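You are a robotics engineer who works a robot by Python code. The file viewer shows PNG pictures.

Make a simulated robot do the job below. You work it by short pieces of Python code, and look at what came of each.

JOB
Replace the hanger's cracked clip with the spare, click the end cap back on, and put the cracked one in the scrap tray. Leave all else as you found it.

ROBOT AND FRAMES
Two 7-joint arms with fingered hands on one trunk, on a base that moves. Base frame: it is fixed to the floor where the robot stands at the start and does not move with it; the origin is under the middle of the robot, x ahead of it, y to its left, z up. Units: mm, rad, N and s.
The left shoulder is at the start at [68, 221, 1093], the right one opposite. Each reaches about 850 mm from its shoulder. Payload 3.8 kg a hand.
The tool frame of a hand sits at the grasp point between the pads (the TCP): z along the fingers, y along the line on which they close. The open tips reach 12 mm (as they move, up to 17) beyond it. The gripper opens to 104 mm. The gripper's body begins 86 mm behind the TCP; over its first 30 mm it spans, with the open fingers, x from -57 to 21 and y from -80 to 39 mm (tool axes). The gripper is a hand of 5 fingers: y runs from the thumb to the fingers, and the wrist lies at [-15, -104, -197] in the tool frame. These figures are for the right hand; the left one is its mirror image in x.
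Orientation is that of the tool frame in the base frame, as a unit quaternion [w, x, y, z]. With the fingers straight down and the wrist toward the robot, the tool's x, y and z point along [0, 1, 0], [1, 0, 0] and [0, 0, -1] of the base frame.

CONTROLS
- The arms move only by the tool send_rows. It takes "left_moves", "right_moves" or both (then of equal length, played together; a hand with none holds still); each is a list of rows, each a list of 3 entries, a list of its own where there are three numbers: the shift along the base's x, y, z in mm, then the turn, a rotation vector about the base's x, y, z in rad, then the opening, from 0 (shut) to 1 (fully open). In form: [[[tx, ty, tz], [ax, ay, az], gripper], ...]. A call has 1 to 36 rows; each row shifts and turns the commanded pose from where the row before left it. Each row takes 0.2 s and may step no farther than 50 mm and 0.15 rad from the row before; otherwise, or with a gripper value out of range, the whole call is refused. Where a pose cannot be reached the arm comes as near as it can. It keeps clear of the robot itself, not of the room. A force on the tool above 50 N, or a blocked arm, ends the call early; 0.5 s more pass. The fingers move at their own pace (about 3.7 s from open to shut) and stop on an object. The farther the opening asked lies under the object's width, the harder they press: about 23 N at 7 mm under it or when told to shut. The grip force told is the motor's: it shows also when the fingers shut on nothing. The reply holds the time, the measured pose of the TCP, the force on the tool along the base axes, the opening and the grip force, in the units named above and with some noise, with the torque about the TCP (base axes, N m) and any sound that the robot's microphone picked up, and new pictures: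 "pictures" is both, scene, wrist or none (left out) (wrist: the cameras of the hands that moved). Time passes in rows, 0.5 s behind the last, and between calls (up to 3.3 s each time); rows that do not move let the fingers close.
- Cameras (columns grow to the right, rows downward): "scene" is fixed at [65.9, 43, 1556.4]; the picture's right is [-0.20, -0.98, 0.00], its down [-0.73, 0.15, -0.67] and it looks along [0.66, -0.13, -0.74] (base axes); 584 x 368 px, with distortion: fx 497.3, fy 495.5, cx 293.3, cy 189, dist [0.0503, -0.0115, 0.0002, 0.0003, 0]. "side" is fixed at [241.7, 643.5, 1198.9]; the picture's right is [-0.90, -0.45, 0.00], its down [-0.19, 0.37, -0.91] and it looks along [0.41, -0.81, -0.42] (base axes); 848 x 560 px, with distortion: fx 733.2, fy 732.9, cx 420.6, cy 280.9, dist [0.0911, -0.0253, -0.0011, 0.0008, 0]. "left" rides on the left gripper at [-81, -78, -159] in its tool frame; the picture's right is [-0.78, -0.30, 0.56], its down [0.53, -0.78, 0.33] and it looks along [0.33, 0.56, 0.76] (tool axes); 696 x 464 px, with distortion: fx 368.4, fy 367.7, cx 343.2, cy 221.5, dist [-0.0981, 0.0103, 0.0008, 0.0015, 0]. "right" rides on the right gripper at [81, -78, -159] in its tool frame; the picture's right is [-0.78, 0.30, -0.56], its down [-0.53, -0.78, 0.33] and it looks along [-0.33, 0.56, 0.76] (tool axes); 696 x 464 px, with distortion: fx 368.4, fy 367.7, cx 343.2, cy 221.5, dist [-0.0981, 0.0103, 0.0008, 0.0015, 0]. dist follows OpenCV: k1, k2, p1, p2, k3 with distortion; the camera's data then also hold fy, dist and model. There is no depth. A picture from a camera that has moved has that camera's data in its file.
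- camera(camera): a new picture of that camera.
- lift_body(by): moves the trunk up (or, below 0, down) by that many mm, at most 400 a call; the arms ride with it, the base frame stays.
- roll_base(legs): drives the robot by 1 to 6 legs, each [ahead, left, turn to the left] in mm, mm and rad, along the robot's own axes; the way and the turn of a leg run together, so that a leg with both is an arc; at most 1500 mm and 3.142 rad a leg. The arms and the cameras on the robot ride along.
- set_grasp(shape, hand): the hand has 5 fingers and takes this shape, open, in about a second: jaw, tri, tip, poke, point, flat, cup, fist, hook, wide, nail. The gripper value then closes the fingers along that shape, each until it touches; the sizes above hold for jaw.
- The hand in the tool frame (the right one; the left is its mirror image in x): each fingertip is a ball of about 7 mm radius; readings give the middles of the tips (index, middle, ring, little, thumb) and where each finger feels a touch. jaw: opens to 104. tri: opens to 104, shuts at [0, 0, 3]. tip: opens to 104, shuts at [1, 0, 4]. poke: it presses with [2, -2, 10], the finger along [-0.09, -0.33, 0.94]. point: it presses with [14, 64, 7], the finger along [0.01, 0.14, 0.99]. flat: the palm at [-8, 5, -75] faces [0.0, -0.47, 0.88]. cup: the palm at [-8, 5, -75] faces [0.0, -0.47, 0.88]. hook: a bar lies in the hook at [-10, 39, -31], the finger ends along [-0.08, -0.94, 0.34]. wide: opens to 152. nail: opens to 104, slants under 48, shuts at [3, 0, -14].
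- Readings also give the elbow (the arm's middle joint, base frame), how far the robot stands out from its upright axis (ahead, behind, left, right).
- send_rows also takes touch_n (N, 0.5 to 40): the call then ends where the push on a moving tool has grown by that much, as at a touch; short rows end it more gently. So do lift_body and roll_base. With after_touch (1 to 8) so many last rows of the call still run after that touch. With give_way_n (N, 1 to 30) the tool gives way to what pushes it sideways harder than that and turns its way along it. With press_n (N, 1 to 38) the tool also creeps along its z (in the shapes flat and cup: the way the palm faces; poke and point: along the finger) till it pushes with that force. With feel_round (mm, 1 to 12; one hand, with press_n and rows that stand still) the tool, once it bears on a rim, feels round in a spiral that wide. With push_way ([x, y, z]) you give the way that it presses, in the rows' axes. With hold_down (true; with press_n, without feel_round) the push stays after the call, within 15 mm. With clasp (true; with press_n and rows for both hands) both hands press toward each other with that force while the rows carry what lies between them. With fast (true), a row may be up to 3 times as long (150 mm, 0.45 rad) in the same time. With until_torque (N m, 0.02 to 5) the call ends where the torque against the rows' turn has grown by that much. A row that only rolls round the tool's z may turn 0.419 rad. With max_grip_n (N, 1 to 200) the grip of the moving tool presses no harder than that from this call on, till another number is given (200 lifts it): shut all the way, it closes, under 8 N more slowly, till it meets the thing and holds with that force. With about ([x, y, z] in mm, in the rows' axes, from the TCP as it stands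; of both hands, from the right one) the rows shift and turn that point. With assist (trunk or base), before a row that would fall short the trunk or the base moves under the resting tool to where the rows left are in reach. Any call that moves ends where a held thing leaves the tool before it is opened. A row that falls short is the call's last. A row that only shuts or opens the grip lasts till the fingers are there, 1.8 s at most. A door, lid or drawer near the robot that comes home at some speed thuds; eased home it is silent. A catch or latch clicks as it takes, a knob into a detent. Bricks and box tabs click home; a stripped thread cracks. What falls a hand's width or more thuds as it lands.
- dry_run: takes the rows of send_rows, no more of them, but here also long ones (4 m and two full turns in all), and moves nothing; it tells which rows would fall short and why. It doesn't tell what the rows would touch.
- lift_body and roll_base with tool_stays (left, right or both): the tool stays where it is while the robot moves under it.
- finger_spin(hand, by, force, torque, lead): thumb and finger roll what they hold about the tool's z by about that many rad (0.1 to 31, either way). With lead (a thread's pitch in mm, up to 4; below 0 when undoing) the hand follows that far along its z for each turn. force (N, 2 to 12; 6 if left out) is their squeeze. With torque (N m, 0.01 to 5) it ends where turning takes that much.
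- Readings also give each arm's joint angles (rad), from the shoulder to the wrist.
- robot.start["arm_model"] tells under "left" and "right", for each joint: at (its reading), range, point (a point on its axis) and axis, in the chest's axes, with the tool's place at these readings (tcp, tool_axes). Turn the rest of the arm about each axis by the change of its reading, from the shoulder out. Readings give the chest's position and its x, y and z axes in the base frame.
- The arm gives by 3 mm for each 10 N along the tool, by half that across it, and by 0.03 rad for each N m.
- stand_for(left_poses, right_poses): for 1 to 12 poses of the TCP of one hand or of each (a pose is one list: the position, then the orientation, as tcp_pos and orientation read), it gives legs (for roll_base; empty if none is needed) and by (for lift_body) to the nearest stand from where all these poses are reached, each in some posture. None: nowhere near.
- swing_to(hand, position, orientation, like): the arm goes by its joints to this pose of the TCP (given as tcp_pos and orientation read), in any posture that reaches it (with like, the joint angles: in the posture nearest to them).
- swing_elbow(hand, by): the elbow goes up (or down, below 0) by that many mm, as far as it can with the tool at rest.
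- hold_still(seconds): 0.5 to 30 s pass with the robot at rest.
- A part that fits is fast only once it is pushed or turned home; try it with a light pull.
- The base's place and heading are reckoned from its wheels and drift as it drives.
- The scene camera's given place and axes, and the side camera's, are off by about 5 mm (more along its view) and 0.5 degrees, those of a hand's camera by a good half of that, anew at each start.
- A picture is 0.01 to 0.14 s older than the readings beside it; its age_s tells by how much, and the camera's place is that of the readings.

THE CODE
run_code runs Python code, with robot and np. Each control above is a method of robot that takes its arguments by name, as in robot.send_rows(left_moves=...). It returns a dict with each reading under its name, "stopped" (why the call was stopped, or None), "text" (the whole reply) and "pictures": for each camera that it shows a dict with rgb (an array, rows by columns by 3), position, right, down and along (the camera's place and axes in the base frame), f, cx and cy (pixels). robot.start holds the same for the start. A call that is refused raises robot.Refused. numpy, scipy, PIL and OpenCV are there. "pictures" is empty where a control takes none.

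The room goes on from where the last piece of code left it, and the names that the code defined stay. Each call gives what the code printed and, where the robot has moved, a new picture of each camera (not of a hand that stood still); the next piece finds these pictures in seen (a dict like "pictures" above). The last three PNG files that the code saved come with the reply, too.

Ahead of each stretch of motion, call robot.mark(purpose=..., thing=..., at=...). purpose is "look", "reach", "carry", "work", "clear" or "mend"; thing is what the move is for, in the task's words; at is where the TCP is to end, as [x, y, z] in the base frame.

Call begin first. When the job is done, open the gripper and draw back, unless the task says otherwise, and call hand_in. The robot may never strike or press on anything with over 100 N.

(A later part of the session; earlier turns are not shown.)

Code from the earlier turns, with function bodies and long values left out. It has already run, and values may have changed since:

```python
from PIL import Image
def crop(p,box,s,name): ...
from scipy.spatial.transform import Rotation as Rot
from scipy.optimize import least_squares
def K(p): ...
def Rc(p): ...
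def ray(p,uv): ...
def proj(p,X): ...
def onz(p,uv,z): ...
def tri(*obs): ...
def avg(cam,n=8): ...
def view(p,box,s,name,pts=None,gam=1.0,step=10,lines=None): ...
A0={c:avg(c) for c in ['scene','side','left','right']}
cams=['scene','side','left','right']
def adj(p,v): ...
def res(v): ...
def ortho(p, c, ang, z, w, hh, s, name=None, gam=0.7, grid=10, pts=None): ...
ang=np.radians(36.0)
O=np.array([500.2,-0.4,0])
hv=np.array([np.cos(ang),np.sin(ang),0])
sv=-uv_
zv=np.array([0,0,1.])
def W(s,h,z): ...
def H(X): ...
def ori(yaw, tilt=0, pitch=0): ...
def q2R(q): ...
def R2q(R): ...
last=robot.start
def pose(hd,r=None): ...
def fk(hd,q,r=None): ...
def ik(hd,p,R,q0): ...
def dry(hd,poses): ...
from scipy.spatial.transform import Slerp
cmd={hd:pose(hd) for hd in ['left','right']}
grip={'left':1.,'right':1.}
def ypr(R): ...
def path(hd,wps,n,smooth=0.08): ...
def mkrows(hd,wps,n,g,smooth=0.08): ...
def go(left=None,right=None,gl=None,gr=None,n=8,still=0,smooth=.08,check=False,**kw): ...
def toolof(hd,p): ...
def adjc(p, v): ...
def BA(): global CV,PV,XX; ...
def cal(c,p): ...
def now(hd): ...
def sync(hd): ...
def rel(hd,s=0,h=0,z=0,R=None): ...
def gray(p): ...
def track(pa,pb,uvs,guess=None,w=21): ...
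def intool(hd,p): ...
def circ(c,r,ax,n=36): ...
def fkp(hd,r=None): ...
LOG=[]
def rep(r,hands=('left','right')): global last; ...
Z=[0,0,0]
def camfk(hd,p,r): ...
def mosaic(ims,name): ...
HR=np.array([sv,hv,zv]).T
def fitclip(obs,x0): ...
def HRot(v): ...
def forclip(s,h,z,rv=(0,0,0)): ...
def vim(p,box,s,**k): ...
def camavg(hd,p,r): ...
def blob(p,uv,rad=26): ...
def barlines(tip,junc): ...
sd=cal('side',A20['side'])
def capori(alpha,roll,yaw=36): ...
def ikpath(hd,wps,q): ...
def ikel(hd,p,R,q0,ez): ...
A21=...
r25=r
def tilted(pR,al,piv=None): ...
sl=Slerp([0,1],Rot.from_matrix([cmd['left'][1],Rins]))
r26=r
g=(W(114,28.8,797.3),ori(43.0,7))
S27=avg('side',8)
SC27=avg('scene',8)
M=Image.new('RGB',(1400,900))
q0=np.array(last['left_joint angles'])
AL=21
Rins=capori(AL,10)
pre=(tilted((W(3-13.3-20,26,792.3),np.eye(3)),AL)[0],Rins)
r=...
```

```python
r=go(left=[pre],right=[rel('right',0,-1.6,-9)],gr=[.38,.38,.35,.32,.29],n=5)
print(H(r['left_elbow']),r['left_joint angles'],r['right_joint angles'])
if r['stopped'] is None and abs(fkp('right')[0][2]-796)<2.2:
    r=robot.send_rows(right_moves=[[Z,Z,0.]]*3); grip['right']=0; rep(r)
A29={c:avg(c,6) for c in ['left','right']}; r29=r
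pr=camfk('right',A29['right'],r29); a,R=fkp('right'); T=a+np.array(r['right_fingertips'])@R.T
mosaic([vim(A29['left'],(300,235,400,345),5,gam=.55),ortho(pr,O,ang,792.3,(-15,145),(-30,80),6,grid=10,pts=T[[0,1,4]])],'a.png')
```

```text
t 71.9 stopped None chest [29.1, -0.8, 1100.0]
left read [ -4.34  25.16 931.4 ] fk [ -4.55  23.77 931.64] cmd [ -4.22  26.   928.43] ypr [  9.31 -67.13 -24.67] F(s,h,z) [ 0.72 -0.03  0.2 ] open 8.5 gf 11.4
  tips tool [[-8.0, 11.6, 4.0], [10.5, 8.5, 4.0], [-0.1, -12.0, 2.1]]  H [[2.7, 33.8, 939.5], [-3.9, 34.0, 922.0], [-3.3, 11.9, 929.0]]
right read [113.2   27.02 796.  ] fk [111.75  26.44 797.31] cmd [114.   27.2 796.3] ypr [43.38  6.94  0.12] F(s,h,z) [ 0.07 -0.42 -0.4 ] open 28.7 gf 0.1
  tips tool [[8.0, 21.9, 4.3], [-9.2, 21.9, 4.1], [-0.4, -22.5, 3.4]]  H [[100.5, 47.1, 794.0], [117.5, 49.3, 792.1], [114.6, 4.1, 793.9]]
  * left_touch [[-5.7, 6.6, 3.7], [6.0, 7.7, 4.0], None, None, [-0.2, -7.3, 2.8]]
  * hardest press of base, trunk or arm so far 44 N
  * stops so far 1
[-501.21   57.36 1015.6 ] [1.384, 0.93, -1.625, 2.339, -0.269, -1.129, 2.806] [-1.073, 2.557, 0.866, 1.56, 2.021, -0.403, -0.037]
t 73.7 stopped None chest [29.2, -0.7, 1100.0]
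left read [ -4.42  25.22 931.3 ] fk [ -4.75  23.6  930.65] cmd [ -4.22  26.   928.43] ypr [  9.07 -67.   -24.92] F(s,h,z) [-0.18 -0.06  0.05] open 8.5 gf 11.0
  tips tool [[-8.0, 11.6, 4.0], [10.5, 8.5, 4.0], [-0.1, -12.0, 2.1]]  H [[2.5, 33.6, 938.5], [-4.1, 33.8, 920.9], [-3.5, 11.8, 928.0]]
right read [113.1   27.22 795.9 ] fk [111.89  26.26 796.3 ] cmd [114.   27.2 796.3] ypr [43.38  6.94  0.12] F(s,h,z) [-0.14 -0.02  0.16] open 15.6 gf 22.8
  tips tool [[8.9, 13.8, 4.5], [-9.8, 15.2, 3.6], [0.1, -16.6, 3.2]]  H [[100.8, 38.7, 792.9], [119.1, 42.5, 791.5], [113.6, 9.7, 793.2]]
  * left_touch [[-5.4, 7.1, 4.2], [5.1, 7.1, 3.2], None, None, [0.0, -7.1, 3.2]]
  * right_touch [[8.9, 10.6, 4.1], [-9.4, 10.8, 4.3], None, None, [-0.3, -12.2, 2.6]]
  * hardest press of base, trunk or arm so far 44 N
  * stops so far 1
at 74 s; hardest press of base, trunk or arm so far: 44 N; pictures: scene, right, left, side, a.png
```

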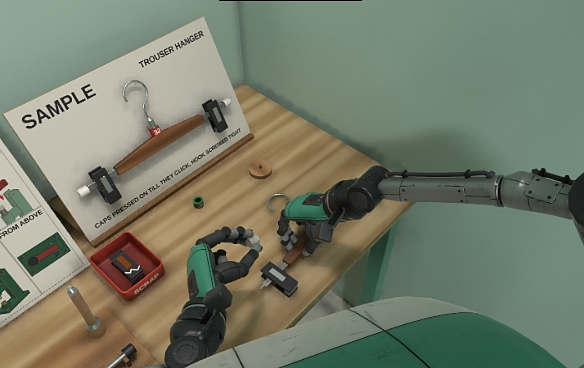

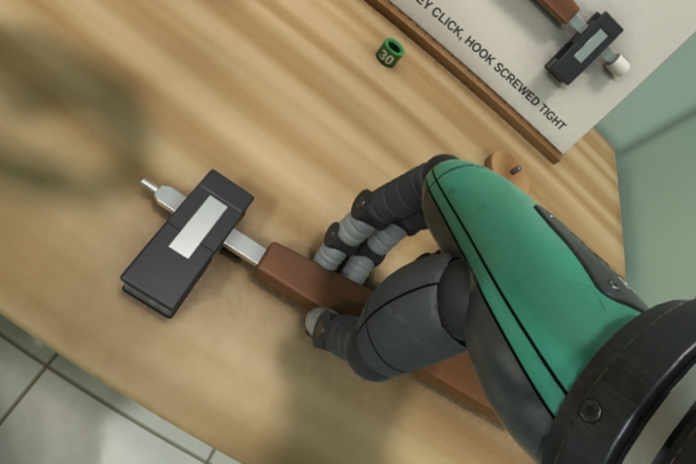

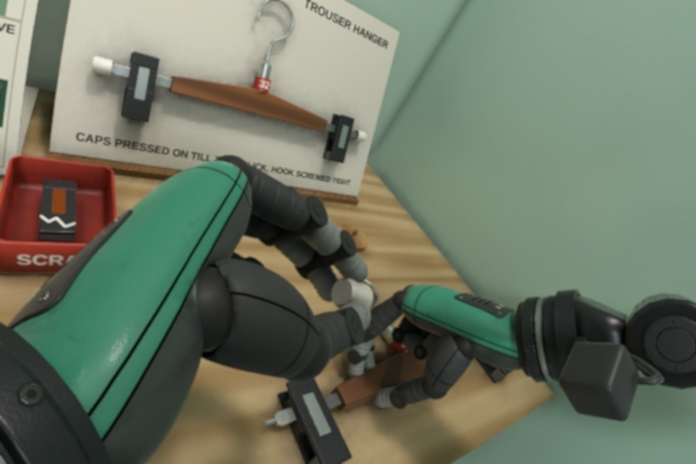

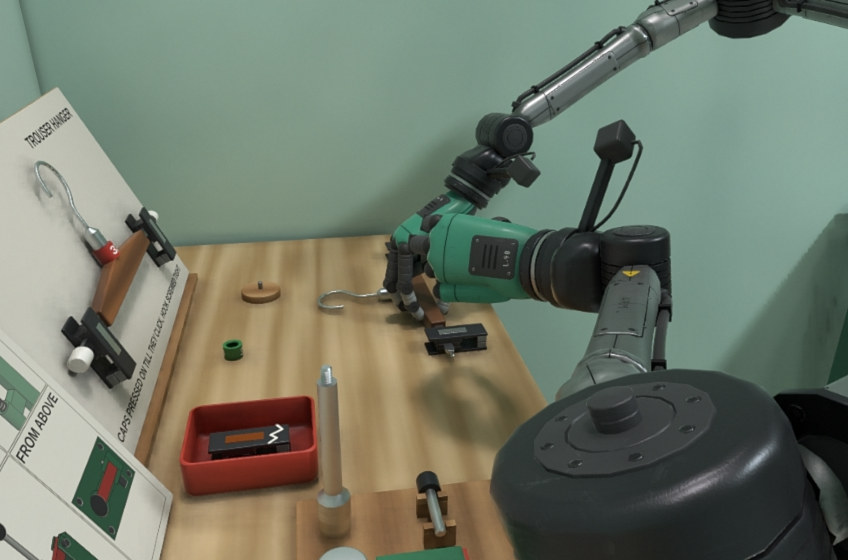

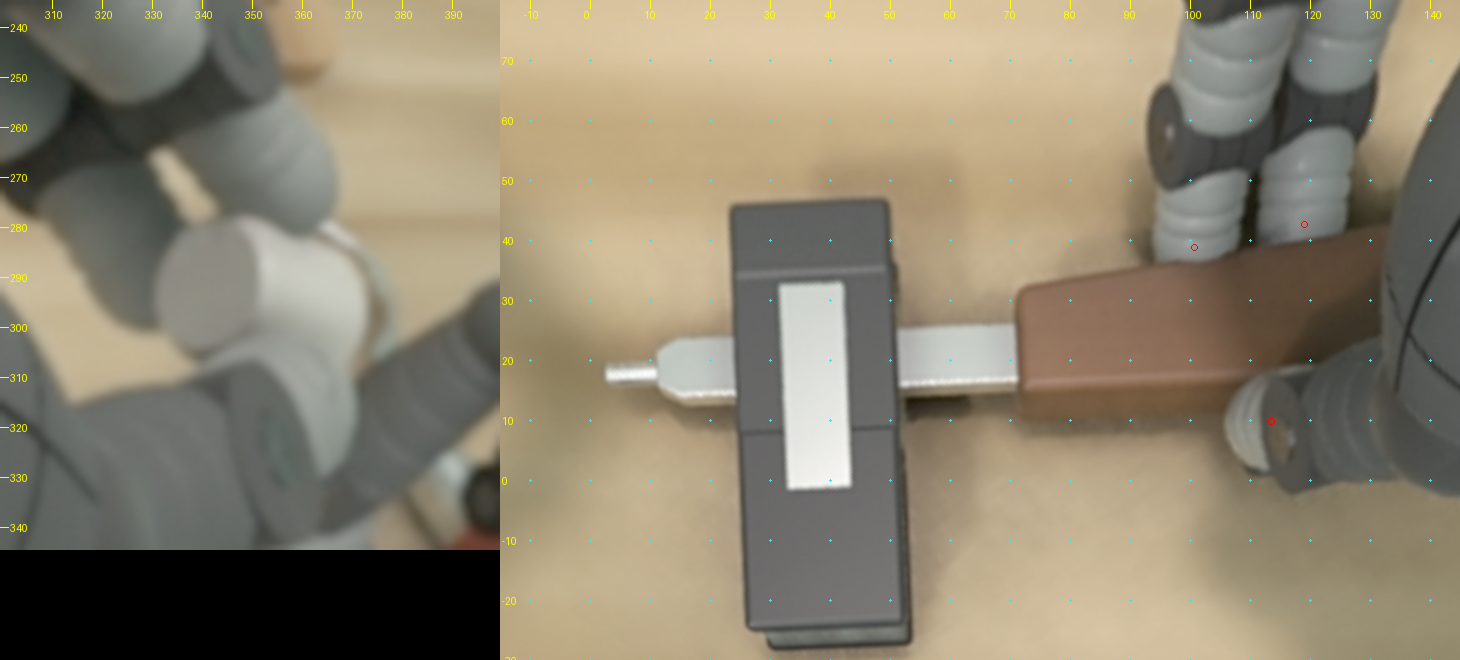

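```python
aL,RL=fkp('left'); aL=(aL+pose('left')[0])/2
capF=aL+RL@np.array([-.3,.5,13.3]); print('cap face',H(capF),'axis',HR.T@RL[:,2])
pin0=W(2.8,18,792.3); piv=W(350,28.3,790)
def hmove(v,k=1.):
    Q=Rot.from_rotvec(zv*np.radians(v[1]*k)).as_matrix()@Rot.from_rotvec(hv*np.radians(v[0]*k)).as_matrix(); sh=v[2]*max(0,(k-.3)/.7)*sv
    return lambda p,R=np.eye(3):(piv+Q@(p-piv)+sh,Q@R)
tgt=capF+9*RL[:,2]
v=least_squares(lambda v:hmove(v)(pin0)[0]-tgt,[21,0,0]).x; print(v); vlift=v; right_low=cmd['right']
wr=[hmove(v,k)(*cmd['right']) for k in np.linspace(0,1,9)[1:]]
go(right=wr,n=12,check=True)
robot.mark(purpose='carry',thing='hanger (raise its pin to the cap)',at=wr[-1][0].round().tolist())
r=go(right=wr,n=12,smooth=.03,still=1); print(r['right_joint angles'],H(r['right_elbow']))
A30={c:avg(c,10) for c in cams}; r30=r
mosaic([vim(A30['left'],(320,250,450,350),6,gam=.6),vim(A30['right'],(80,125,200,225),6,gam=.6)],'a.png')
```

```text
cap face [  7.98  24.79 926.61] axis [ 0.93 -0.   -0.35]
[ 22.22  -1.21 -12.91]
every row is in reach
right fingertips at the last pose, as now bent (base frame): [[601.0, -61.0, 887.0], [612.0, -72.0, 879.0], [625.0, -123.0, 929.0], [633.0, -132.0, 928.0], [583.0, -88.0, 882.0]]
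t 76.6 stopped None chest [29.3, -0.7, 1099.7]
left read [ -4.36  25.3  931.1 ] fk [ -4.74  23.62 930.15] cmd [ -4.22  26.   928.43] ypr [  9.31 -67.13 -24.67] F(s,h,z) [ 0.71 -0.39  0.  ] open 6.9 gf 8.0
  tips tool [[-8.0, 11.6, 4.0], [9.5, 10.1, 3.8], [0.3, -13.2, 2.8]]  H [[2.6, 33.6, 938.0], [-3.8, 35.2, 921.7], [-3.1, 10.7, 926.7]]
right read [119.19  31.69 886.4 ] fk [118.88  30.76 887.43] cmd [121.02  31.75 885.07] ypr [43.16 28.9  -3.21] F(s,h,z) [-0.44  0.07 -0.1 ] open 15.6 gf 23.1
  tips tool [[8.9, 13.8, 4.5], [-9.8, 15.2, 3.6], [0.1, -16.6, 3.2]]  H [[107.6, 43.5, 888.5], [124.2, 46.9, 880.3], [118.8, 14.2, 883.8]]
  * left_touch [[-7.0, 5.4, 4.3], [5.3, 6.0, 4.0], None, None, [0.2, -6.9, 3.3]]
  * right_touch [[8.3, 10.3, 4.0], [-9.0, 11.1, 3.7], None, None, [0.4, -11.8, 3.7]]
  * hardest press of base, trunk or arm so far 44 N
  * stops so far 1
[-1.155, 2.435, 1.122, 1.379, 2.55, -0.733, -0.389] [ 198.99 -387.58 1125.8 ]
at 77 s; hardest press of base, trunk or arm so far: 44 N; pictures: scene, right, side, a.png
```

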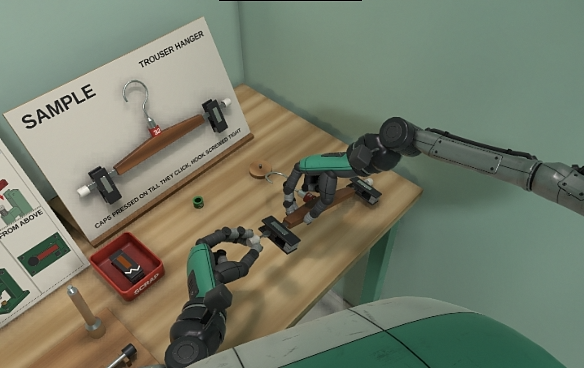

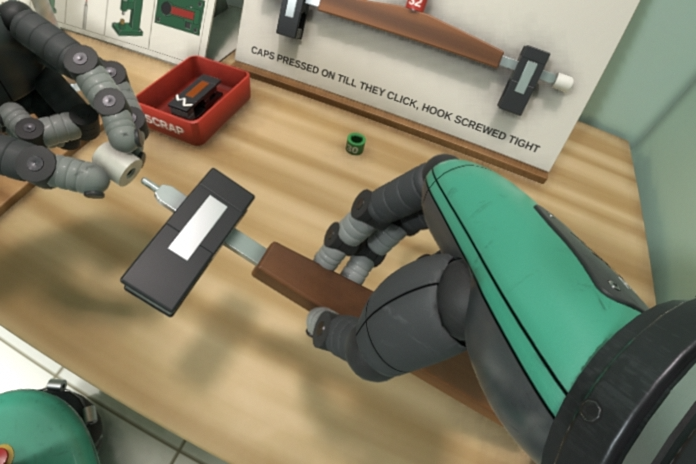

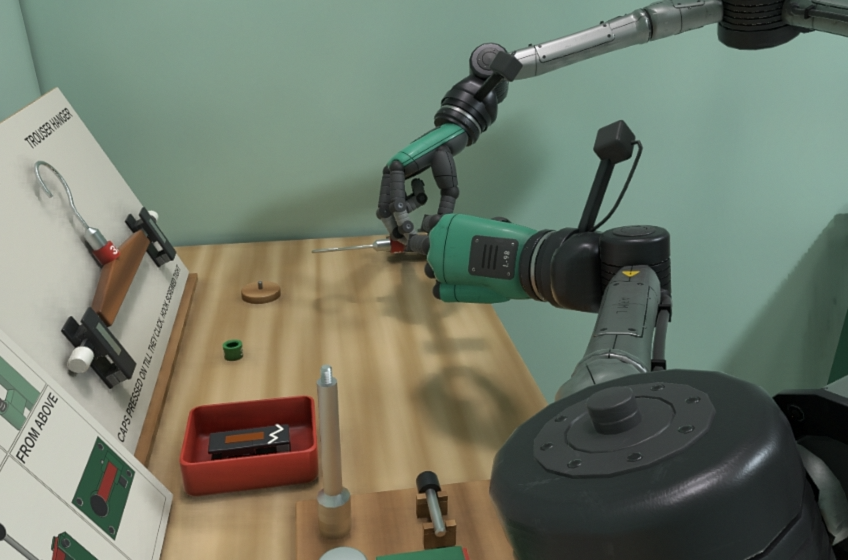

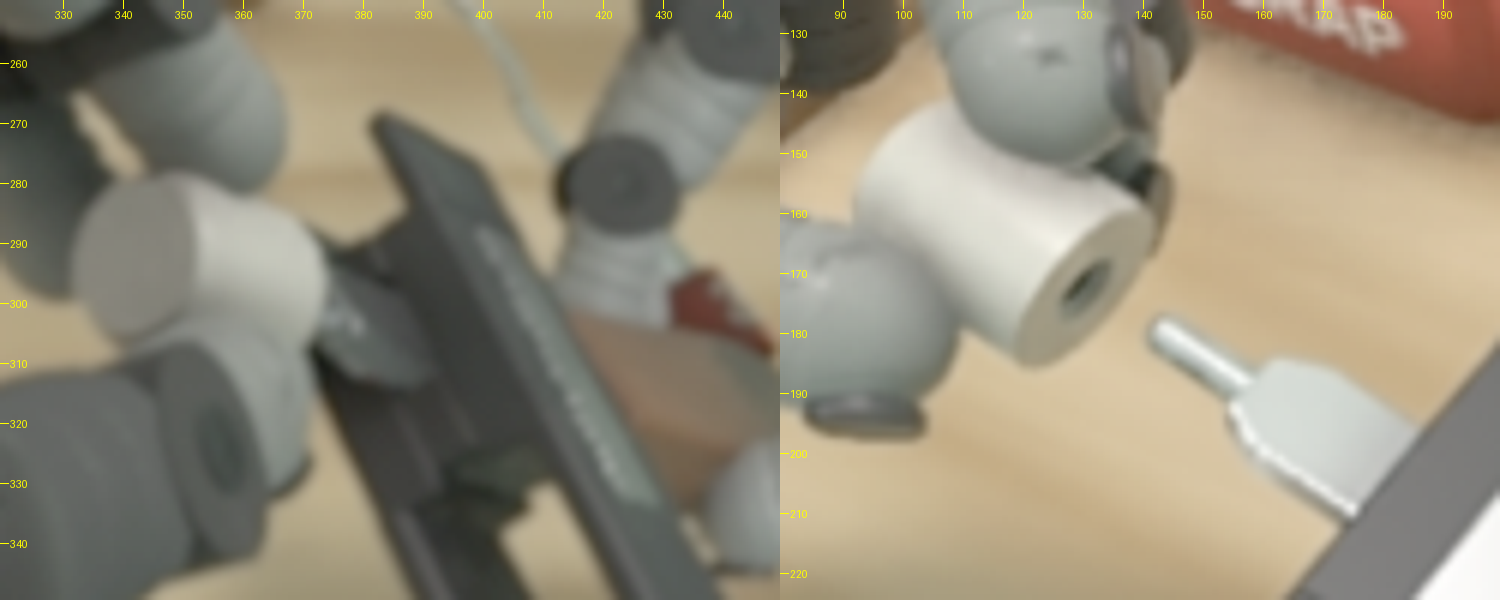

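```python
L30=avg('left',24); R30=avg('right',12)
view(L30,(325,268,405,328),15,'a.png',gam=.55,step=5)
view(R30,(85,135,195,220),11,'b.png',gam=.9,step=5)
view(A30['scene'],(235,210,305,265),15,'c.png',gam=.6,step=5)
```

```text
at 77 s; hardest press of base, trunk or arm so far: 44 N; pictures: a.png, b.png, c.png
```

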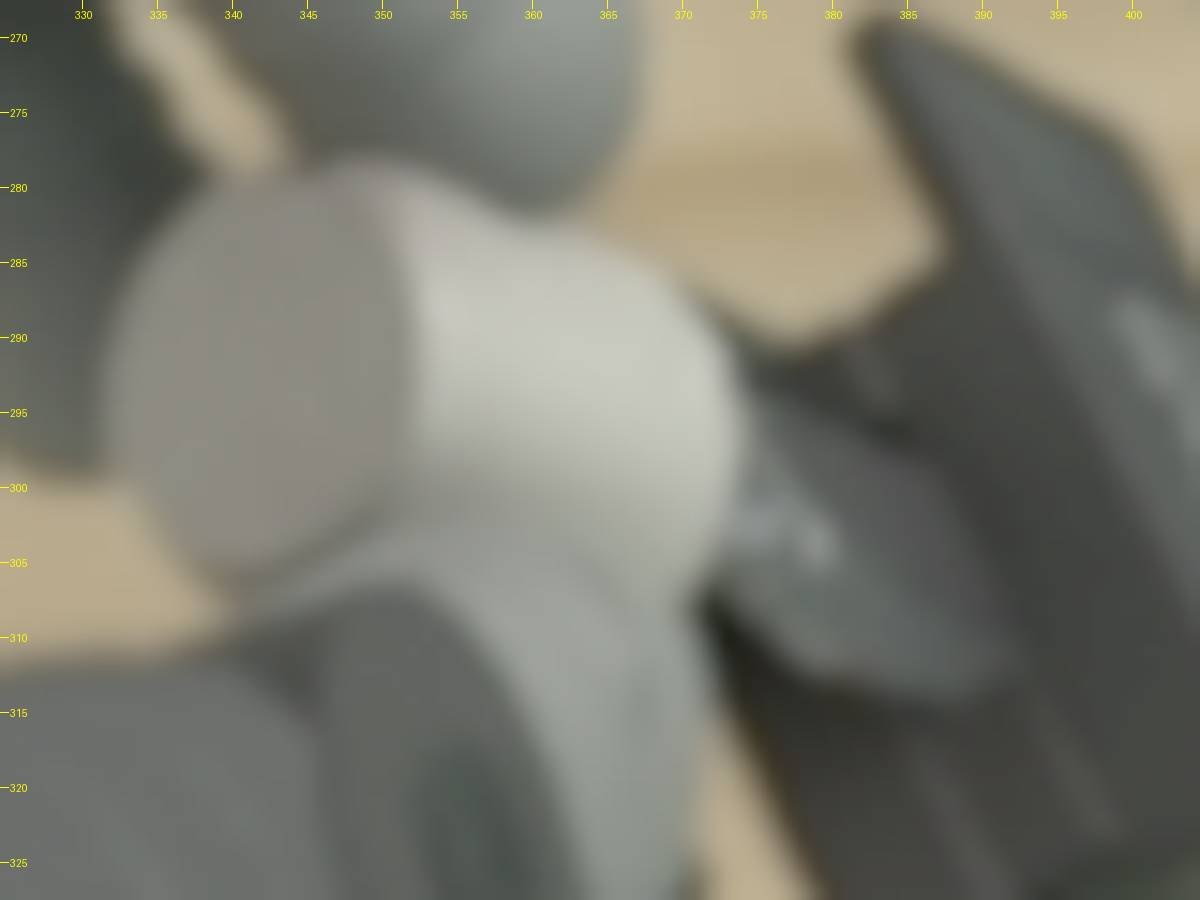

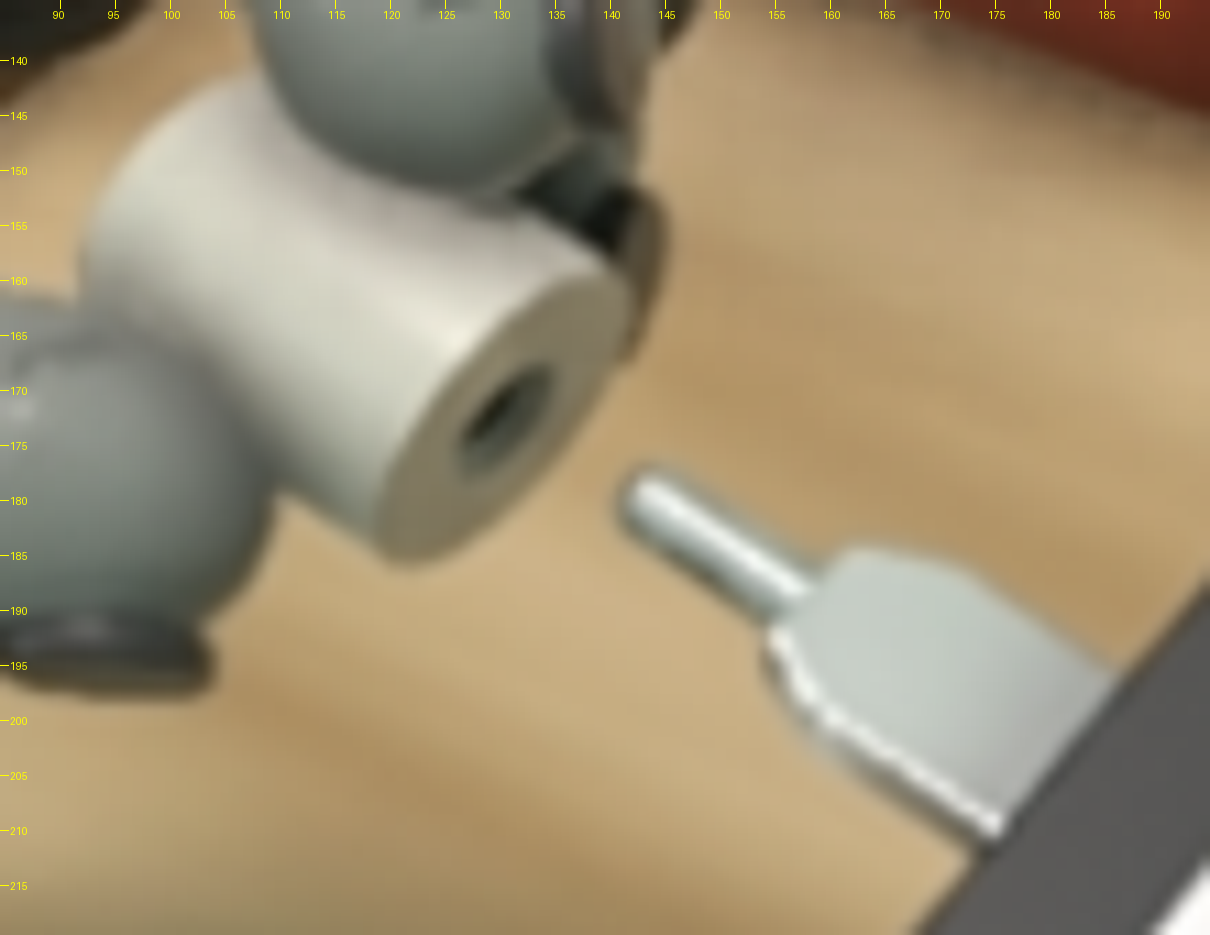

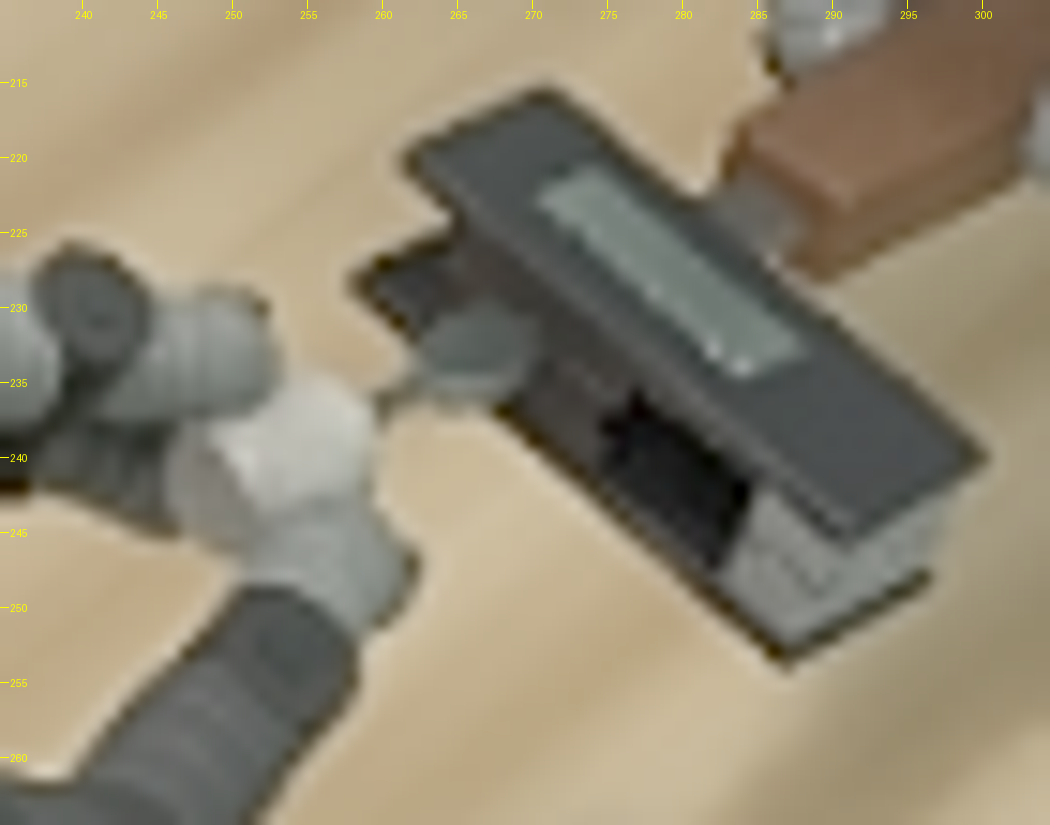

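```python
pl=camavg('left',L30,r30); pr=camavg('right',R30,r30)
def rimres(p,c,ax,rad,pts):
    q=proj(p,circ(c,rad,ax,180)); o=[]
    for u in pts:
        a=q[:-1];b=q[1:];t=np.clip(((u-a)*(b-a)).sum(1)/((b-a)**2).sum(1),0,1); d=np.linalg.norm(a+t[:,None]*(b-a)-u,axis=1); i=d.argmin()
        cen=q.mean(0); o.append(d[i]*np.sign(np.linalg.norm(np.array(u)-cen)-np.linalg.norm(a[i]+t[i]*(b[i]-a[i])-cen)))
    return o
def axd(a,y): return HRot([0,0,y])@Rot.from_euler('y',a,degrees=True).as_matrix()
BM=dict(tip=(0,0,0),root=(8.6,0,0),ef=(8.6,2.6,2),en=(8.6,-2.6,2),sf=(12.6,5,2),sn=(12.6,-5,2),snb=(12.6,-5,-2))
def fitall(pl,pr,capL,capR,rimL,rimR,rimRb,bR,bL,edgeR,edgeL):
    def f(v):
        prr=adj(pr,np.r_[v[11:14],0,0,0]); c=W(*v[:3]); ax=axd(v[3],v[4])[:,0]
        o=list((proj(pl,c-16*ax)[0]-capL)/.3)+list((proj(prr,c)[0]-capR)/.2)
        o+=list(np.array(rimres(pl,c,ax,v[14],rimL)+rimres(prr,c,ax,v[14],rimR))/.4)+list(np.array(rimres(prr,c-16*ax,ax,6.7,rimRb))/.7)
        t=W(*v[5:8]); B=axd(v[8],v[9])@Rot.from_euler('x',v[10],degrees=True).as_matrix()
        for k,u in bR.items(): o+=list((proj(prr,t+B@BM[k])[0]-u)/.4)
        for k,u in bL.items(): o+=list((proj(pl,t+B@BM[k])[0]-u)/.8)
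        for p,E in ((prr,edgeR),(pl,edgeL)):
            for (y,z),u in E:
                a,b=proj(p,[t+B@[12,y,z],t+B@[68,y,z]]); n=np.array([b[1]-a[1],a[0]-b[0]]); o.append(n@(u-a)/np.linalg.norm(n)/.5)
        o+=list(v[11:14]/1.5)+[(v[8]-22.5)/1,(v[9]-.5)/1,v[10]/2,(v[3]-21)/4,v[4]/4]
        return np.array(o)
    s=least_squares(f,[8,25,926,21,0,16,25,923,22,0,0,0,0,0,7.8],loss='soft_l1'); v=s.x
    B=axd(v[8],v[9]); off=B.T@(W(*v[5:8])-W(*v[:3]))
    print('cap',v[:5],'bar',v[5:11],'camoff',v[11:14],'r',v[14]);print('res',s.fun.round(1)); print('pin - hole (axial, lateral, up)',off)
    return v,B,off
v,B,off=fitall(pl,pr,(341.7,292.5),(130.5,172.6),[(373.8,296),(372.5,290),(368,285),(372.7,303)],[(141.8,163.5),(138,159.3),(121.5,185.9),(118.5,182),(125.8,168.2),(135.2,177)],[(92,158),(95,150),(101,144)],
 dict(tip=(142.3,179),ef=(161.8,184.2),en=(154.6,191.7),sf=(171.3,186),sn=(158.3,198.7)),dict(root=(375,302.7),en=(379.5,304.5),sf=(376.7,293.8),snb=(378.5,312.5)),
 [((5,2),(185.5,196)),((-5,2),(175.3,210))],[((5,2),(386.7,299)),((-5,2),(392.3,311.5)),((-5,-2),(388.7,314.5))])
def lines(v):
    c=W(*v[:3]); ax=axd(v[3],v[4])[:,0]; t=W(*v[5:8]); B=axd(v[8],v[9])@Rot.from_euler('x',v[10],degrees=True).as_matrix()
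    Ls=[circ(c,v[14],ax),circ(c,3,ax),circ(c-16*ax,6.7,ax),circ(t,1.6,B[:,0]),circ(t+8.6*B[:,0],1.6,B[:,0])]
    for z in (2,-2): Ls.append(t+np.array([(25,5,z),(12.6,5,z),(8.6,2.6,z),(8.6,-2.6,z),(12.6,-5,z),(25,-5,z)])@B.T)
    return Ls
mosaic([vim(pl,(325,268,405,328),10,gam=.5,lines=lines(v)),vim(adj(pr,np.r_[v[11:14],0,0,0]),(85,135,195,220),7,lines=lines(v))],'a.png')
```

```text
cap [  7.77  23.13 927.15  19.44  -2.19] bar [ 14.01  23.56 925.14  23.05   0.47  -0.66] camoff [-2.98  1.08  0.16] r 7.828092914891598
res [ 6.8  0.1 -0.2 -0.2  0.2  0.7  0.6  0.2 -0.5 -0.5 -0.1 -0.4 -1.4  0.3  1.6  2.7  2.3  0.5  0.9 -0.9  0.  -0.5 -0.7  0.7 -0.6 -0.1  2.6 -0.6 -1.
 -0.1 -1.4 -1.   0.6  1.1 -0.4 -1.2  2.  -0.3 -1.4  1.7 -2.   0.7  0.1  0.6 -0.  -0.3 -0.4 -0.5]
pin - hole (axial, lateral, up) [6.54 0.38 0.6 ]
at 77 s; hardest press of base, trunk or arm so far: 44 N; pictures: a.png
```

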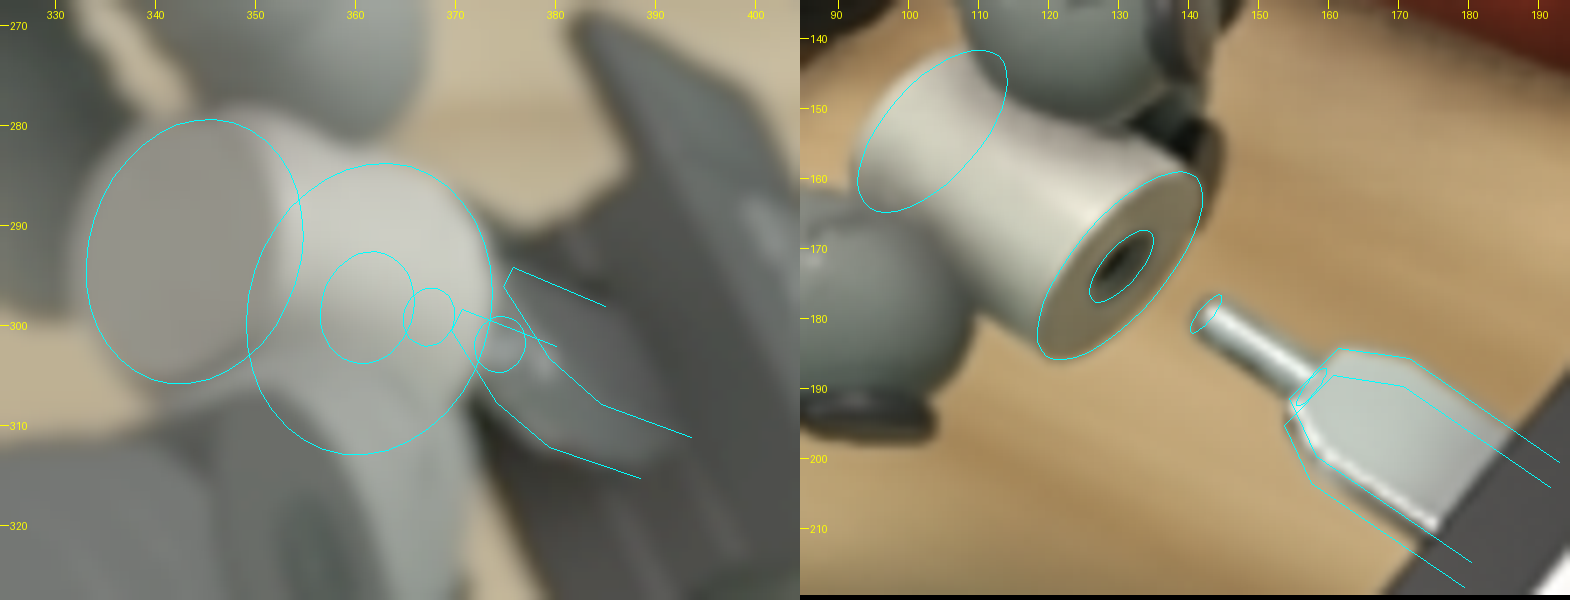

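```python
import inspect
Bx=axd(22.7,0.5)
def relb(a,l=0,u=0,R=None): return (cmd['left'][0]+Bx@np.array([a,l,u]),cmd['left'][1] if R is None else R)
robot.mark(purpose='work',thing='end cap (press onto the bar)',at=relb(17)[0].round().tolist())
r=go(left=[relb(3,.3,.4),relb(11,.3,.4)],n=7,smooth=0,touch_n=2)
print(H(r['left_elbow']),r['left_joint angles'])
A31={c:avg(c,8) for c in ['left','right']}; r31=r
mosaic([vim(A31['left'],(325,268,405,328),9,gam=.55,step=5),vim(A31['right'],(85,135,195,220),7,step=5)],'a.png')
```

```text
t 78.4 stopped None chest [29.1, -0.9, 1100.4]
left read [  4.61  26.93 926.7 ] fk [  4.77  24.69 927.61] cmd [  6.08  26.39 924.56] ypr [  9.07 -67.   -24.92] F(s,h,z) [-0.82 -0.27  0.3 ] open 6.9 gf 7.3
  tips tool [[-8.0, 11.6, 4.0], [9.5, 10.1, 3.8], [0.3, -13.2, 2.8]]  H [[12.1, 34.7, 935.5], [5.7, 36.3, 919.2], [6.4, 11.7, 924.2]]
right read [119.21  31.55 885.9 ] fk [118.99  30.4  886.57] cmd [121.02  31.75 885.07] ypr [43.16 28.9  -3.21] F(s,h,z) [ 0.08 -0.06 -1.2 ] open 15.6 gf 23.0
  tips tool [[8.9, 13.8, 4.5], [-9.8, 15.2, 3.6], [0.1, -16.6, 3.2]]  H [[107.8, 43.2, 887.6], [124.3, 46.6, 879.4], [118.9, 13.9, 883.0]]
  * left_touch [[-6.1, 5.9, 4.3], [5.3, 6.1, 4.3], None, None, [-0.4, -6.4, 2.9]]
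  * right_touch [[8.2, 9.6, 4.0], [-9.2, 11.8, 4.5], None, None, [0.1, -11.3, 3.5]]
  * hardest press of base, trunk or arm so far 44 N
  * stops so far 1
[-496.55   53.23  999.4 ] [1.299, 0.897, -1.546, 2.304, -0.278, -1.115, 2.759]
at 78 s; hardest press of base, trunk or arm so far: 44 N; pictures: scene, left, side, a.png
```

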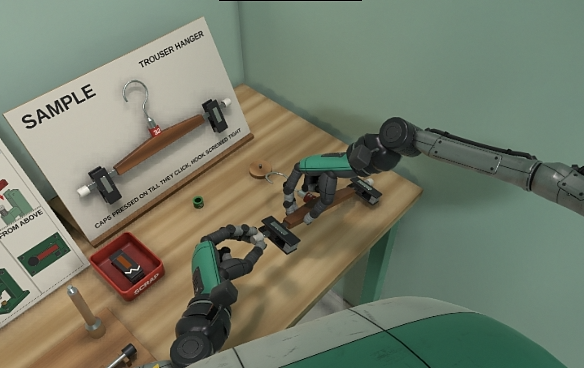

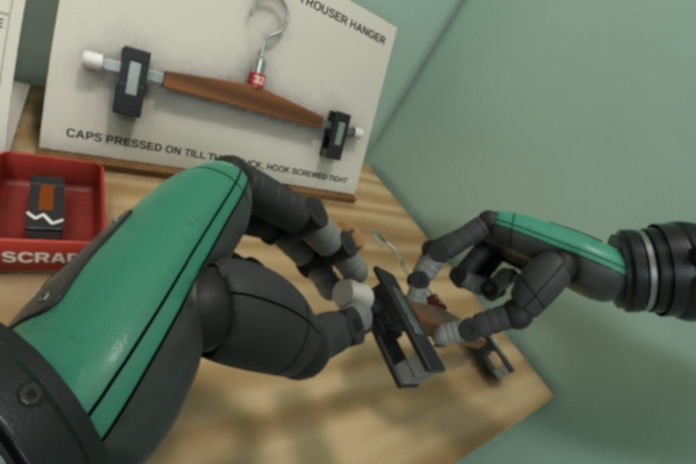

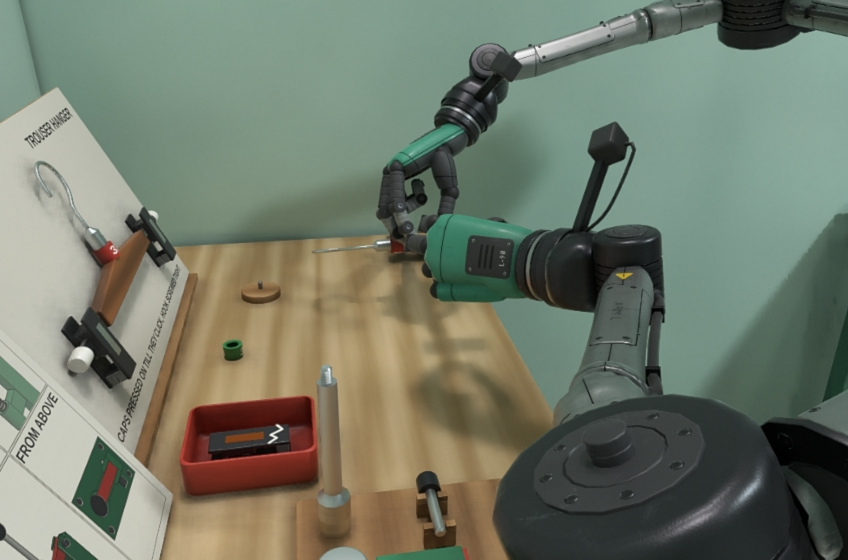

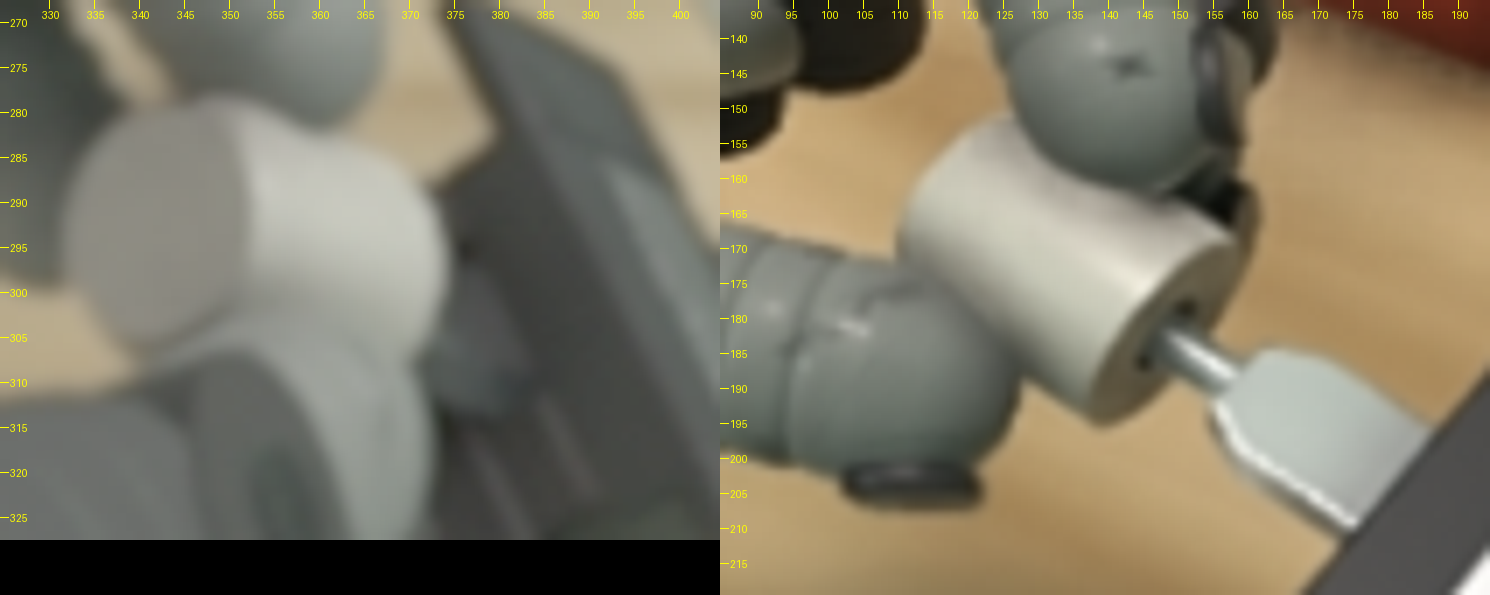

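```python
adv=0.
def rightfor(a):
    t=tgt-a*Bx[:,0]; v=least_squares(lambda v:hmove(v)(pin0)[0]-t,vlift).x; return hmove(v)(*right_low)
robot.mark(purpose='work',thing='end cap (press the bar into it)',at=rightfor(10)[0].round().tolist())
r=go(right=[rightfor(7)],n=5,still=2); adv=7
print(H(r['left_elbow']),r['left_joint angles'])
A32={c:avg(c,8) for c in ['left','right']}; r32=r
mosaic([vim(A32['left'],(325,268,405,328),9,gam=.55,step=5),vim(A32['right'],(85,135,195,220),7,step=5)],'a.png')
```

```text
t 80.1 stopped None chest [29.1, -0.8, 1100.4]
left read [  4.25  26.95 927.  ] fk [  3.69  26.29 927.32] cmd [  6.08  26.39 924.56] ypr [  9.07 -67.   -24.92] F(s,h,z) [-1.88  0.07  0.68] open 8.2 gf 10.4
  tips tool [[-9.5, 10.1, 3.6], [9.5, 10.1, 3.8], [1.4, -13.0, 3.5]]  H [[11.0, 34.6, 936.4], [4.6, 37.9, 918.9], [5.6, 13.7, 922.7]]
right read [113.49  33.37 888.7 ] fk [114.13  31.15 886.76] cmd [114.24  31.71 886.89] ypr [42.97 29.69 -3.21] F(s,h,z) [ 1.77 -0.13 -1.46] open 15.6 gf 22.9
  tips tool [[8.9, 13.8, 4.5], [-9.8, 15.2, 3.6], [0.1, -16.6, 3.2]]  H [[102.9, 43.9, 887.9], [119.4, 47.3, 879.5], [114.0, 14.6, 883.2]]
  * left_touch [[-6.5, 5.8, 3.9], [4.7, 6.3, 3.9], None, None, [0.6, -7.2, 3.6]]
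  * right_touch [[8.4, 10.4, 4.0], [-8.5, 12.0, 4.7], None, None, [-0.2, -11.6, 2.3]]
  * hardest press of base, trunk or arm so far 44 N
  * stops so far 1
[-496.55   53.23  999.4 ] [1.299, 0.901, -1.546, 2.304, -0.278, -1.114, 2.761]
at 80 s; hardest press of base, trunk or arm so far: 44 N; pictures: scene, right, side, a.png
```

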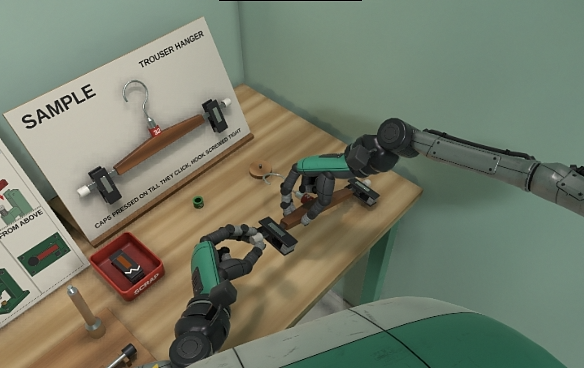

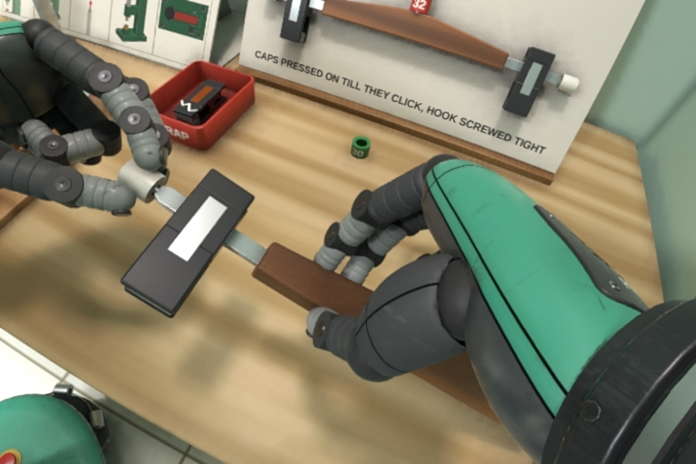

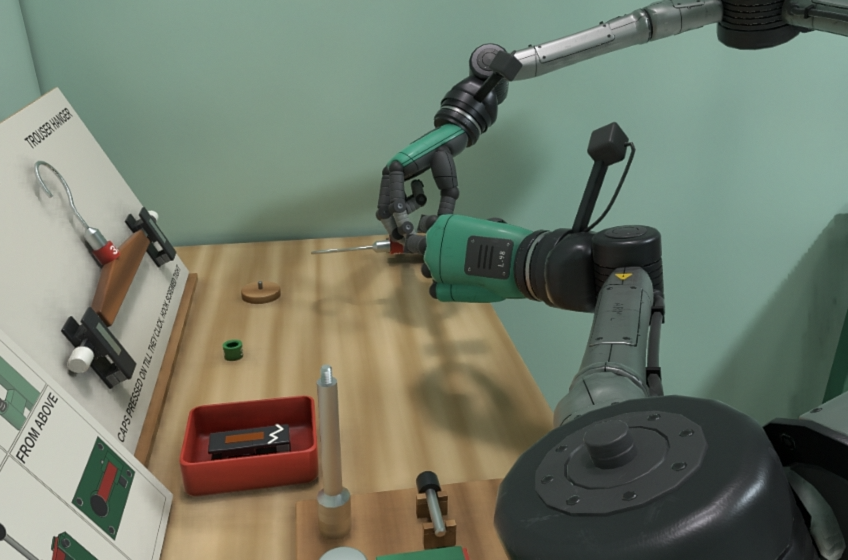

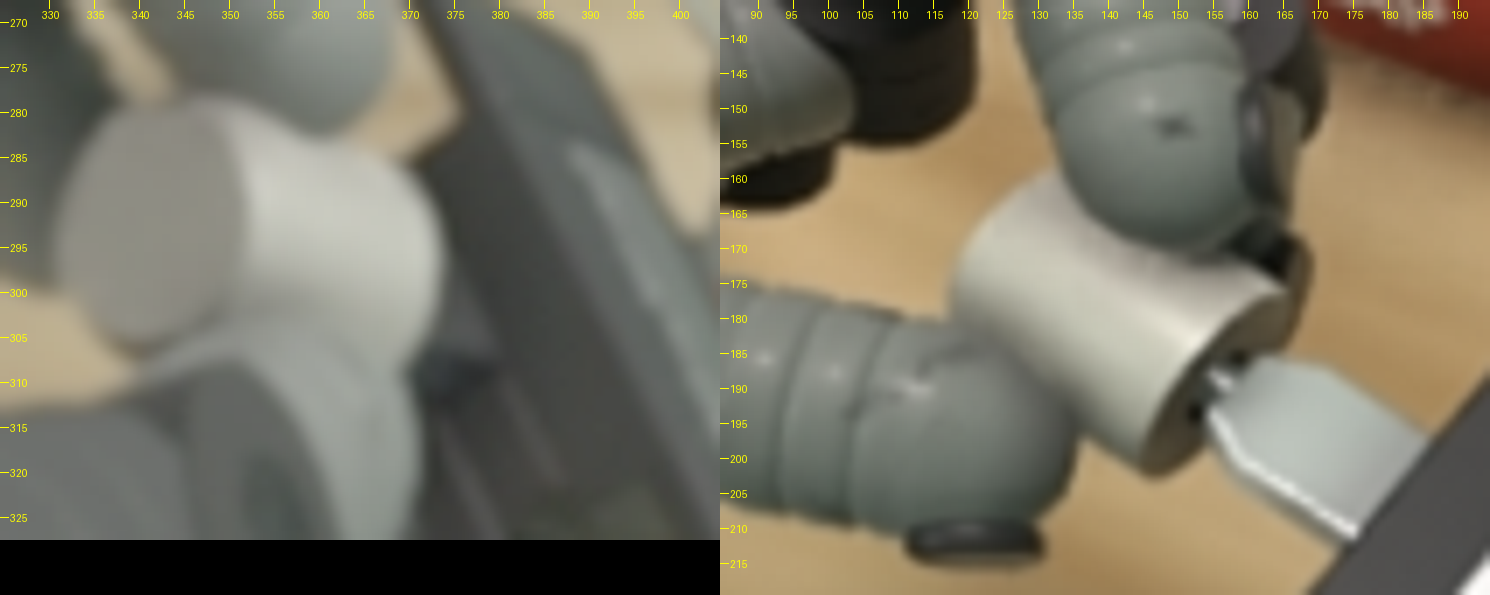

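```python
r=go(right=[rightfor(15)],n=6,still=2); adv=15
A33={c:avg(c,8) for c in ['left','right']}; r33=r
mosaic([vim(A33['left'],(325,268,405,328),9,gam=.55,step=5),vim(A33['right'],(85,135,195,220),7,step=5)],'a.png')
```

```text
t 81.8 stopped None chest [29.1, -0.8, 1100.4]
left read [  2.09  28.39 927.3 ] fk [  2.2   26.31 927.7 ] cmd [  6.08  26.39 924.56] ypr [  9.14 -66.99 -24.99] F(s,h,z) [-6.41 -0.42  2.61] open 9.3 gf 10.8
  tips tool [[-7.5, 9.9, 2.6], [8.5, 8.9, 2.6], [0.1, -13.3, 3.2]]  H [[7.9, 34.7, 935.3], [2.2, 36.6, 920.4], [4.3, 13.2, 924.3]]
right read [109.61  34.33 888.7 ] fk [109.58  32.42 888.63] cmd [106.47  31.67 888.97] ypr [42.85 29.43 -3.16] F(s,h,z) [ 7.43  0.35 -2.84] open 14.7 gf 23.0
  tips tool [[8.9, 13.8, 4.5], [-9.8, 15.2, 3.6], [0.1, -16.6, 3.2]]  H [[98.4, 45.2, 889.8], [114.9, 48.5, 881.4], [109.4, 15.9, 885.1]]
  * left_touch [[-5.3, 6.2, 3.1], [4.9, 5.6, 4.9], None, None, [-0.2, -7.1, 2.5]]
  * right_touch [[9.5, 10.0, 3.6], [-9.4, 11.3, 3.6], None, None, [-1.0, -13.1, 3.0]]
  * heard snap
  * hardest press of base, trunk or arm so far 44 N
  * stops so far 1
at 82 s; hardest press of base, trunk or arm so far: 44 N; pictures: scene, right, side, a.png
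```

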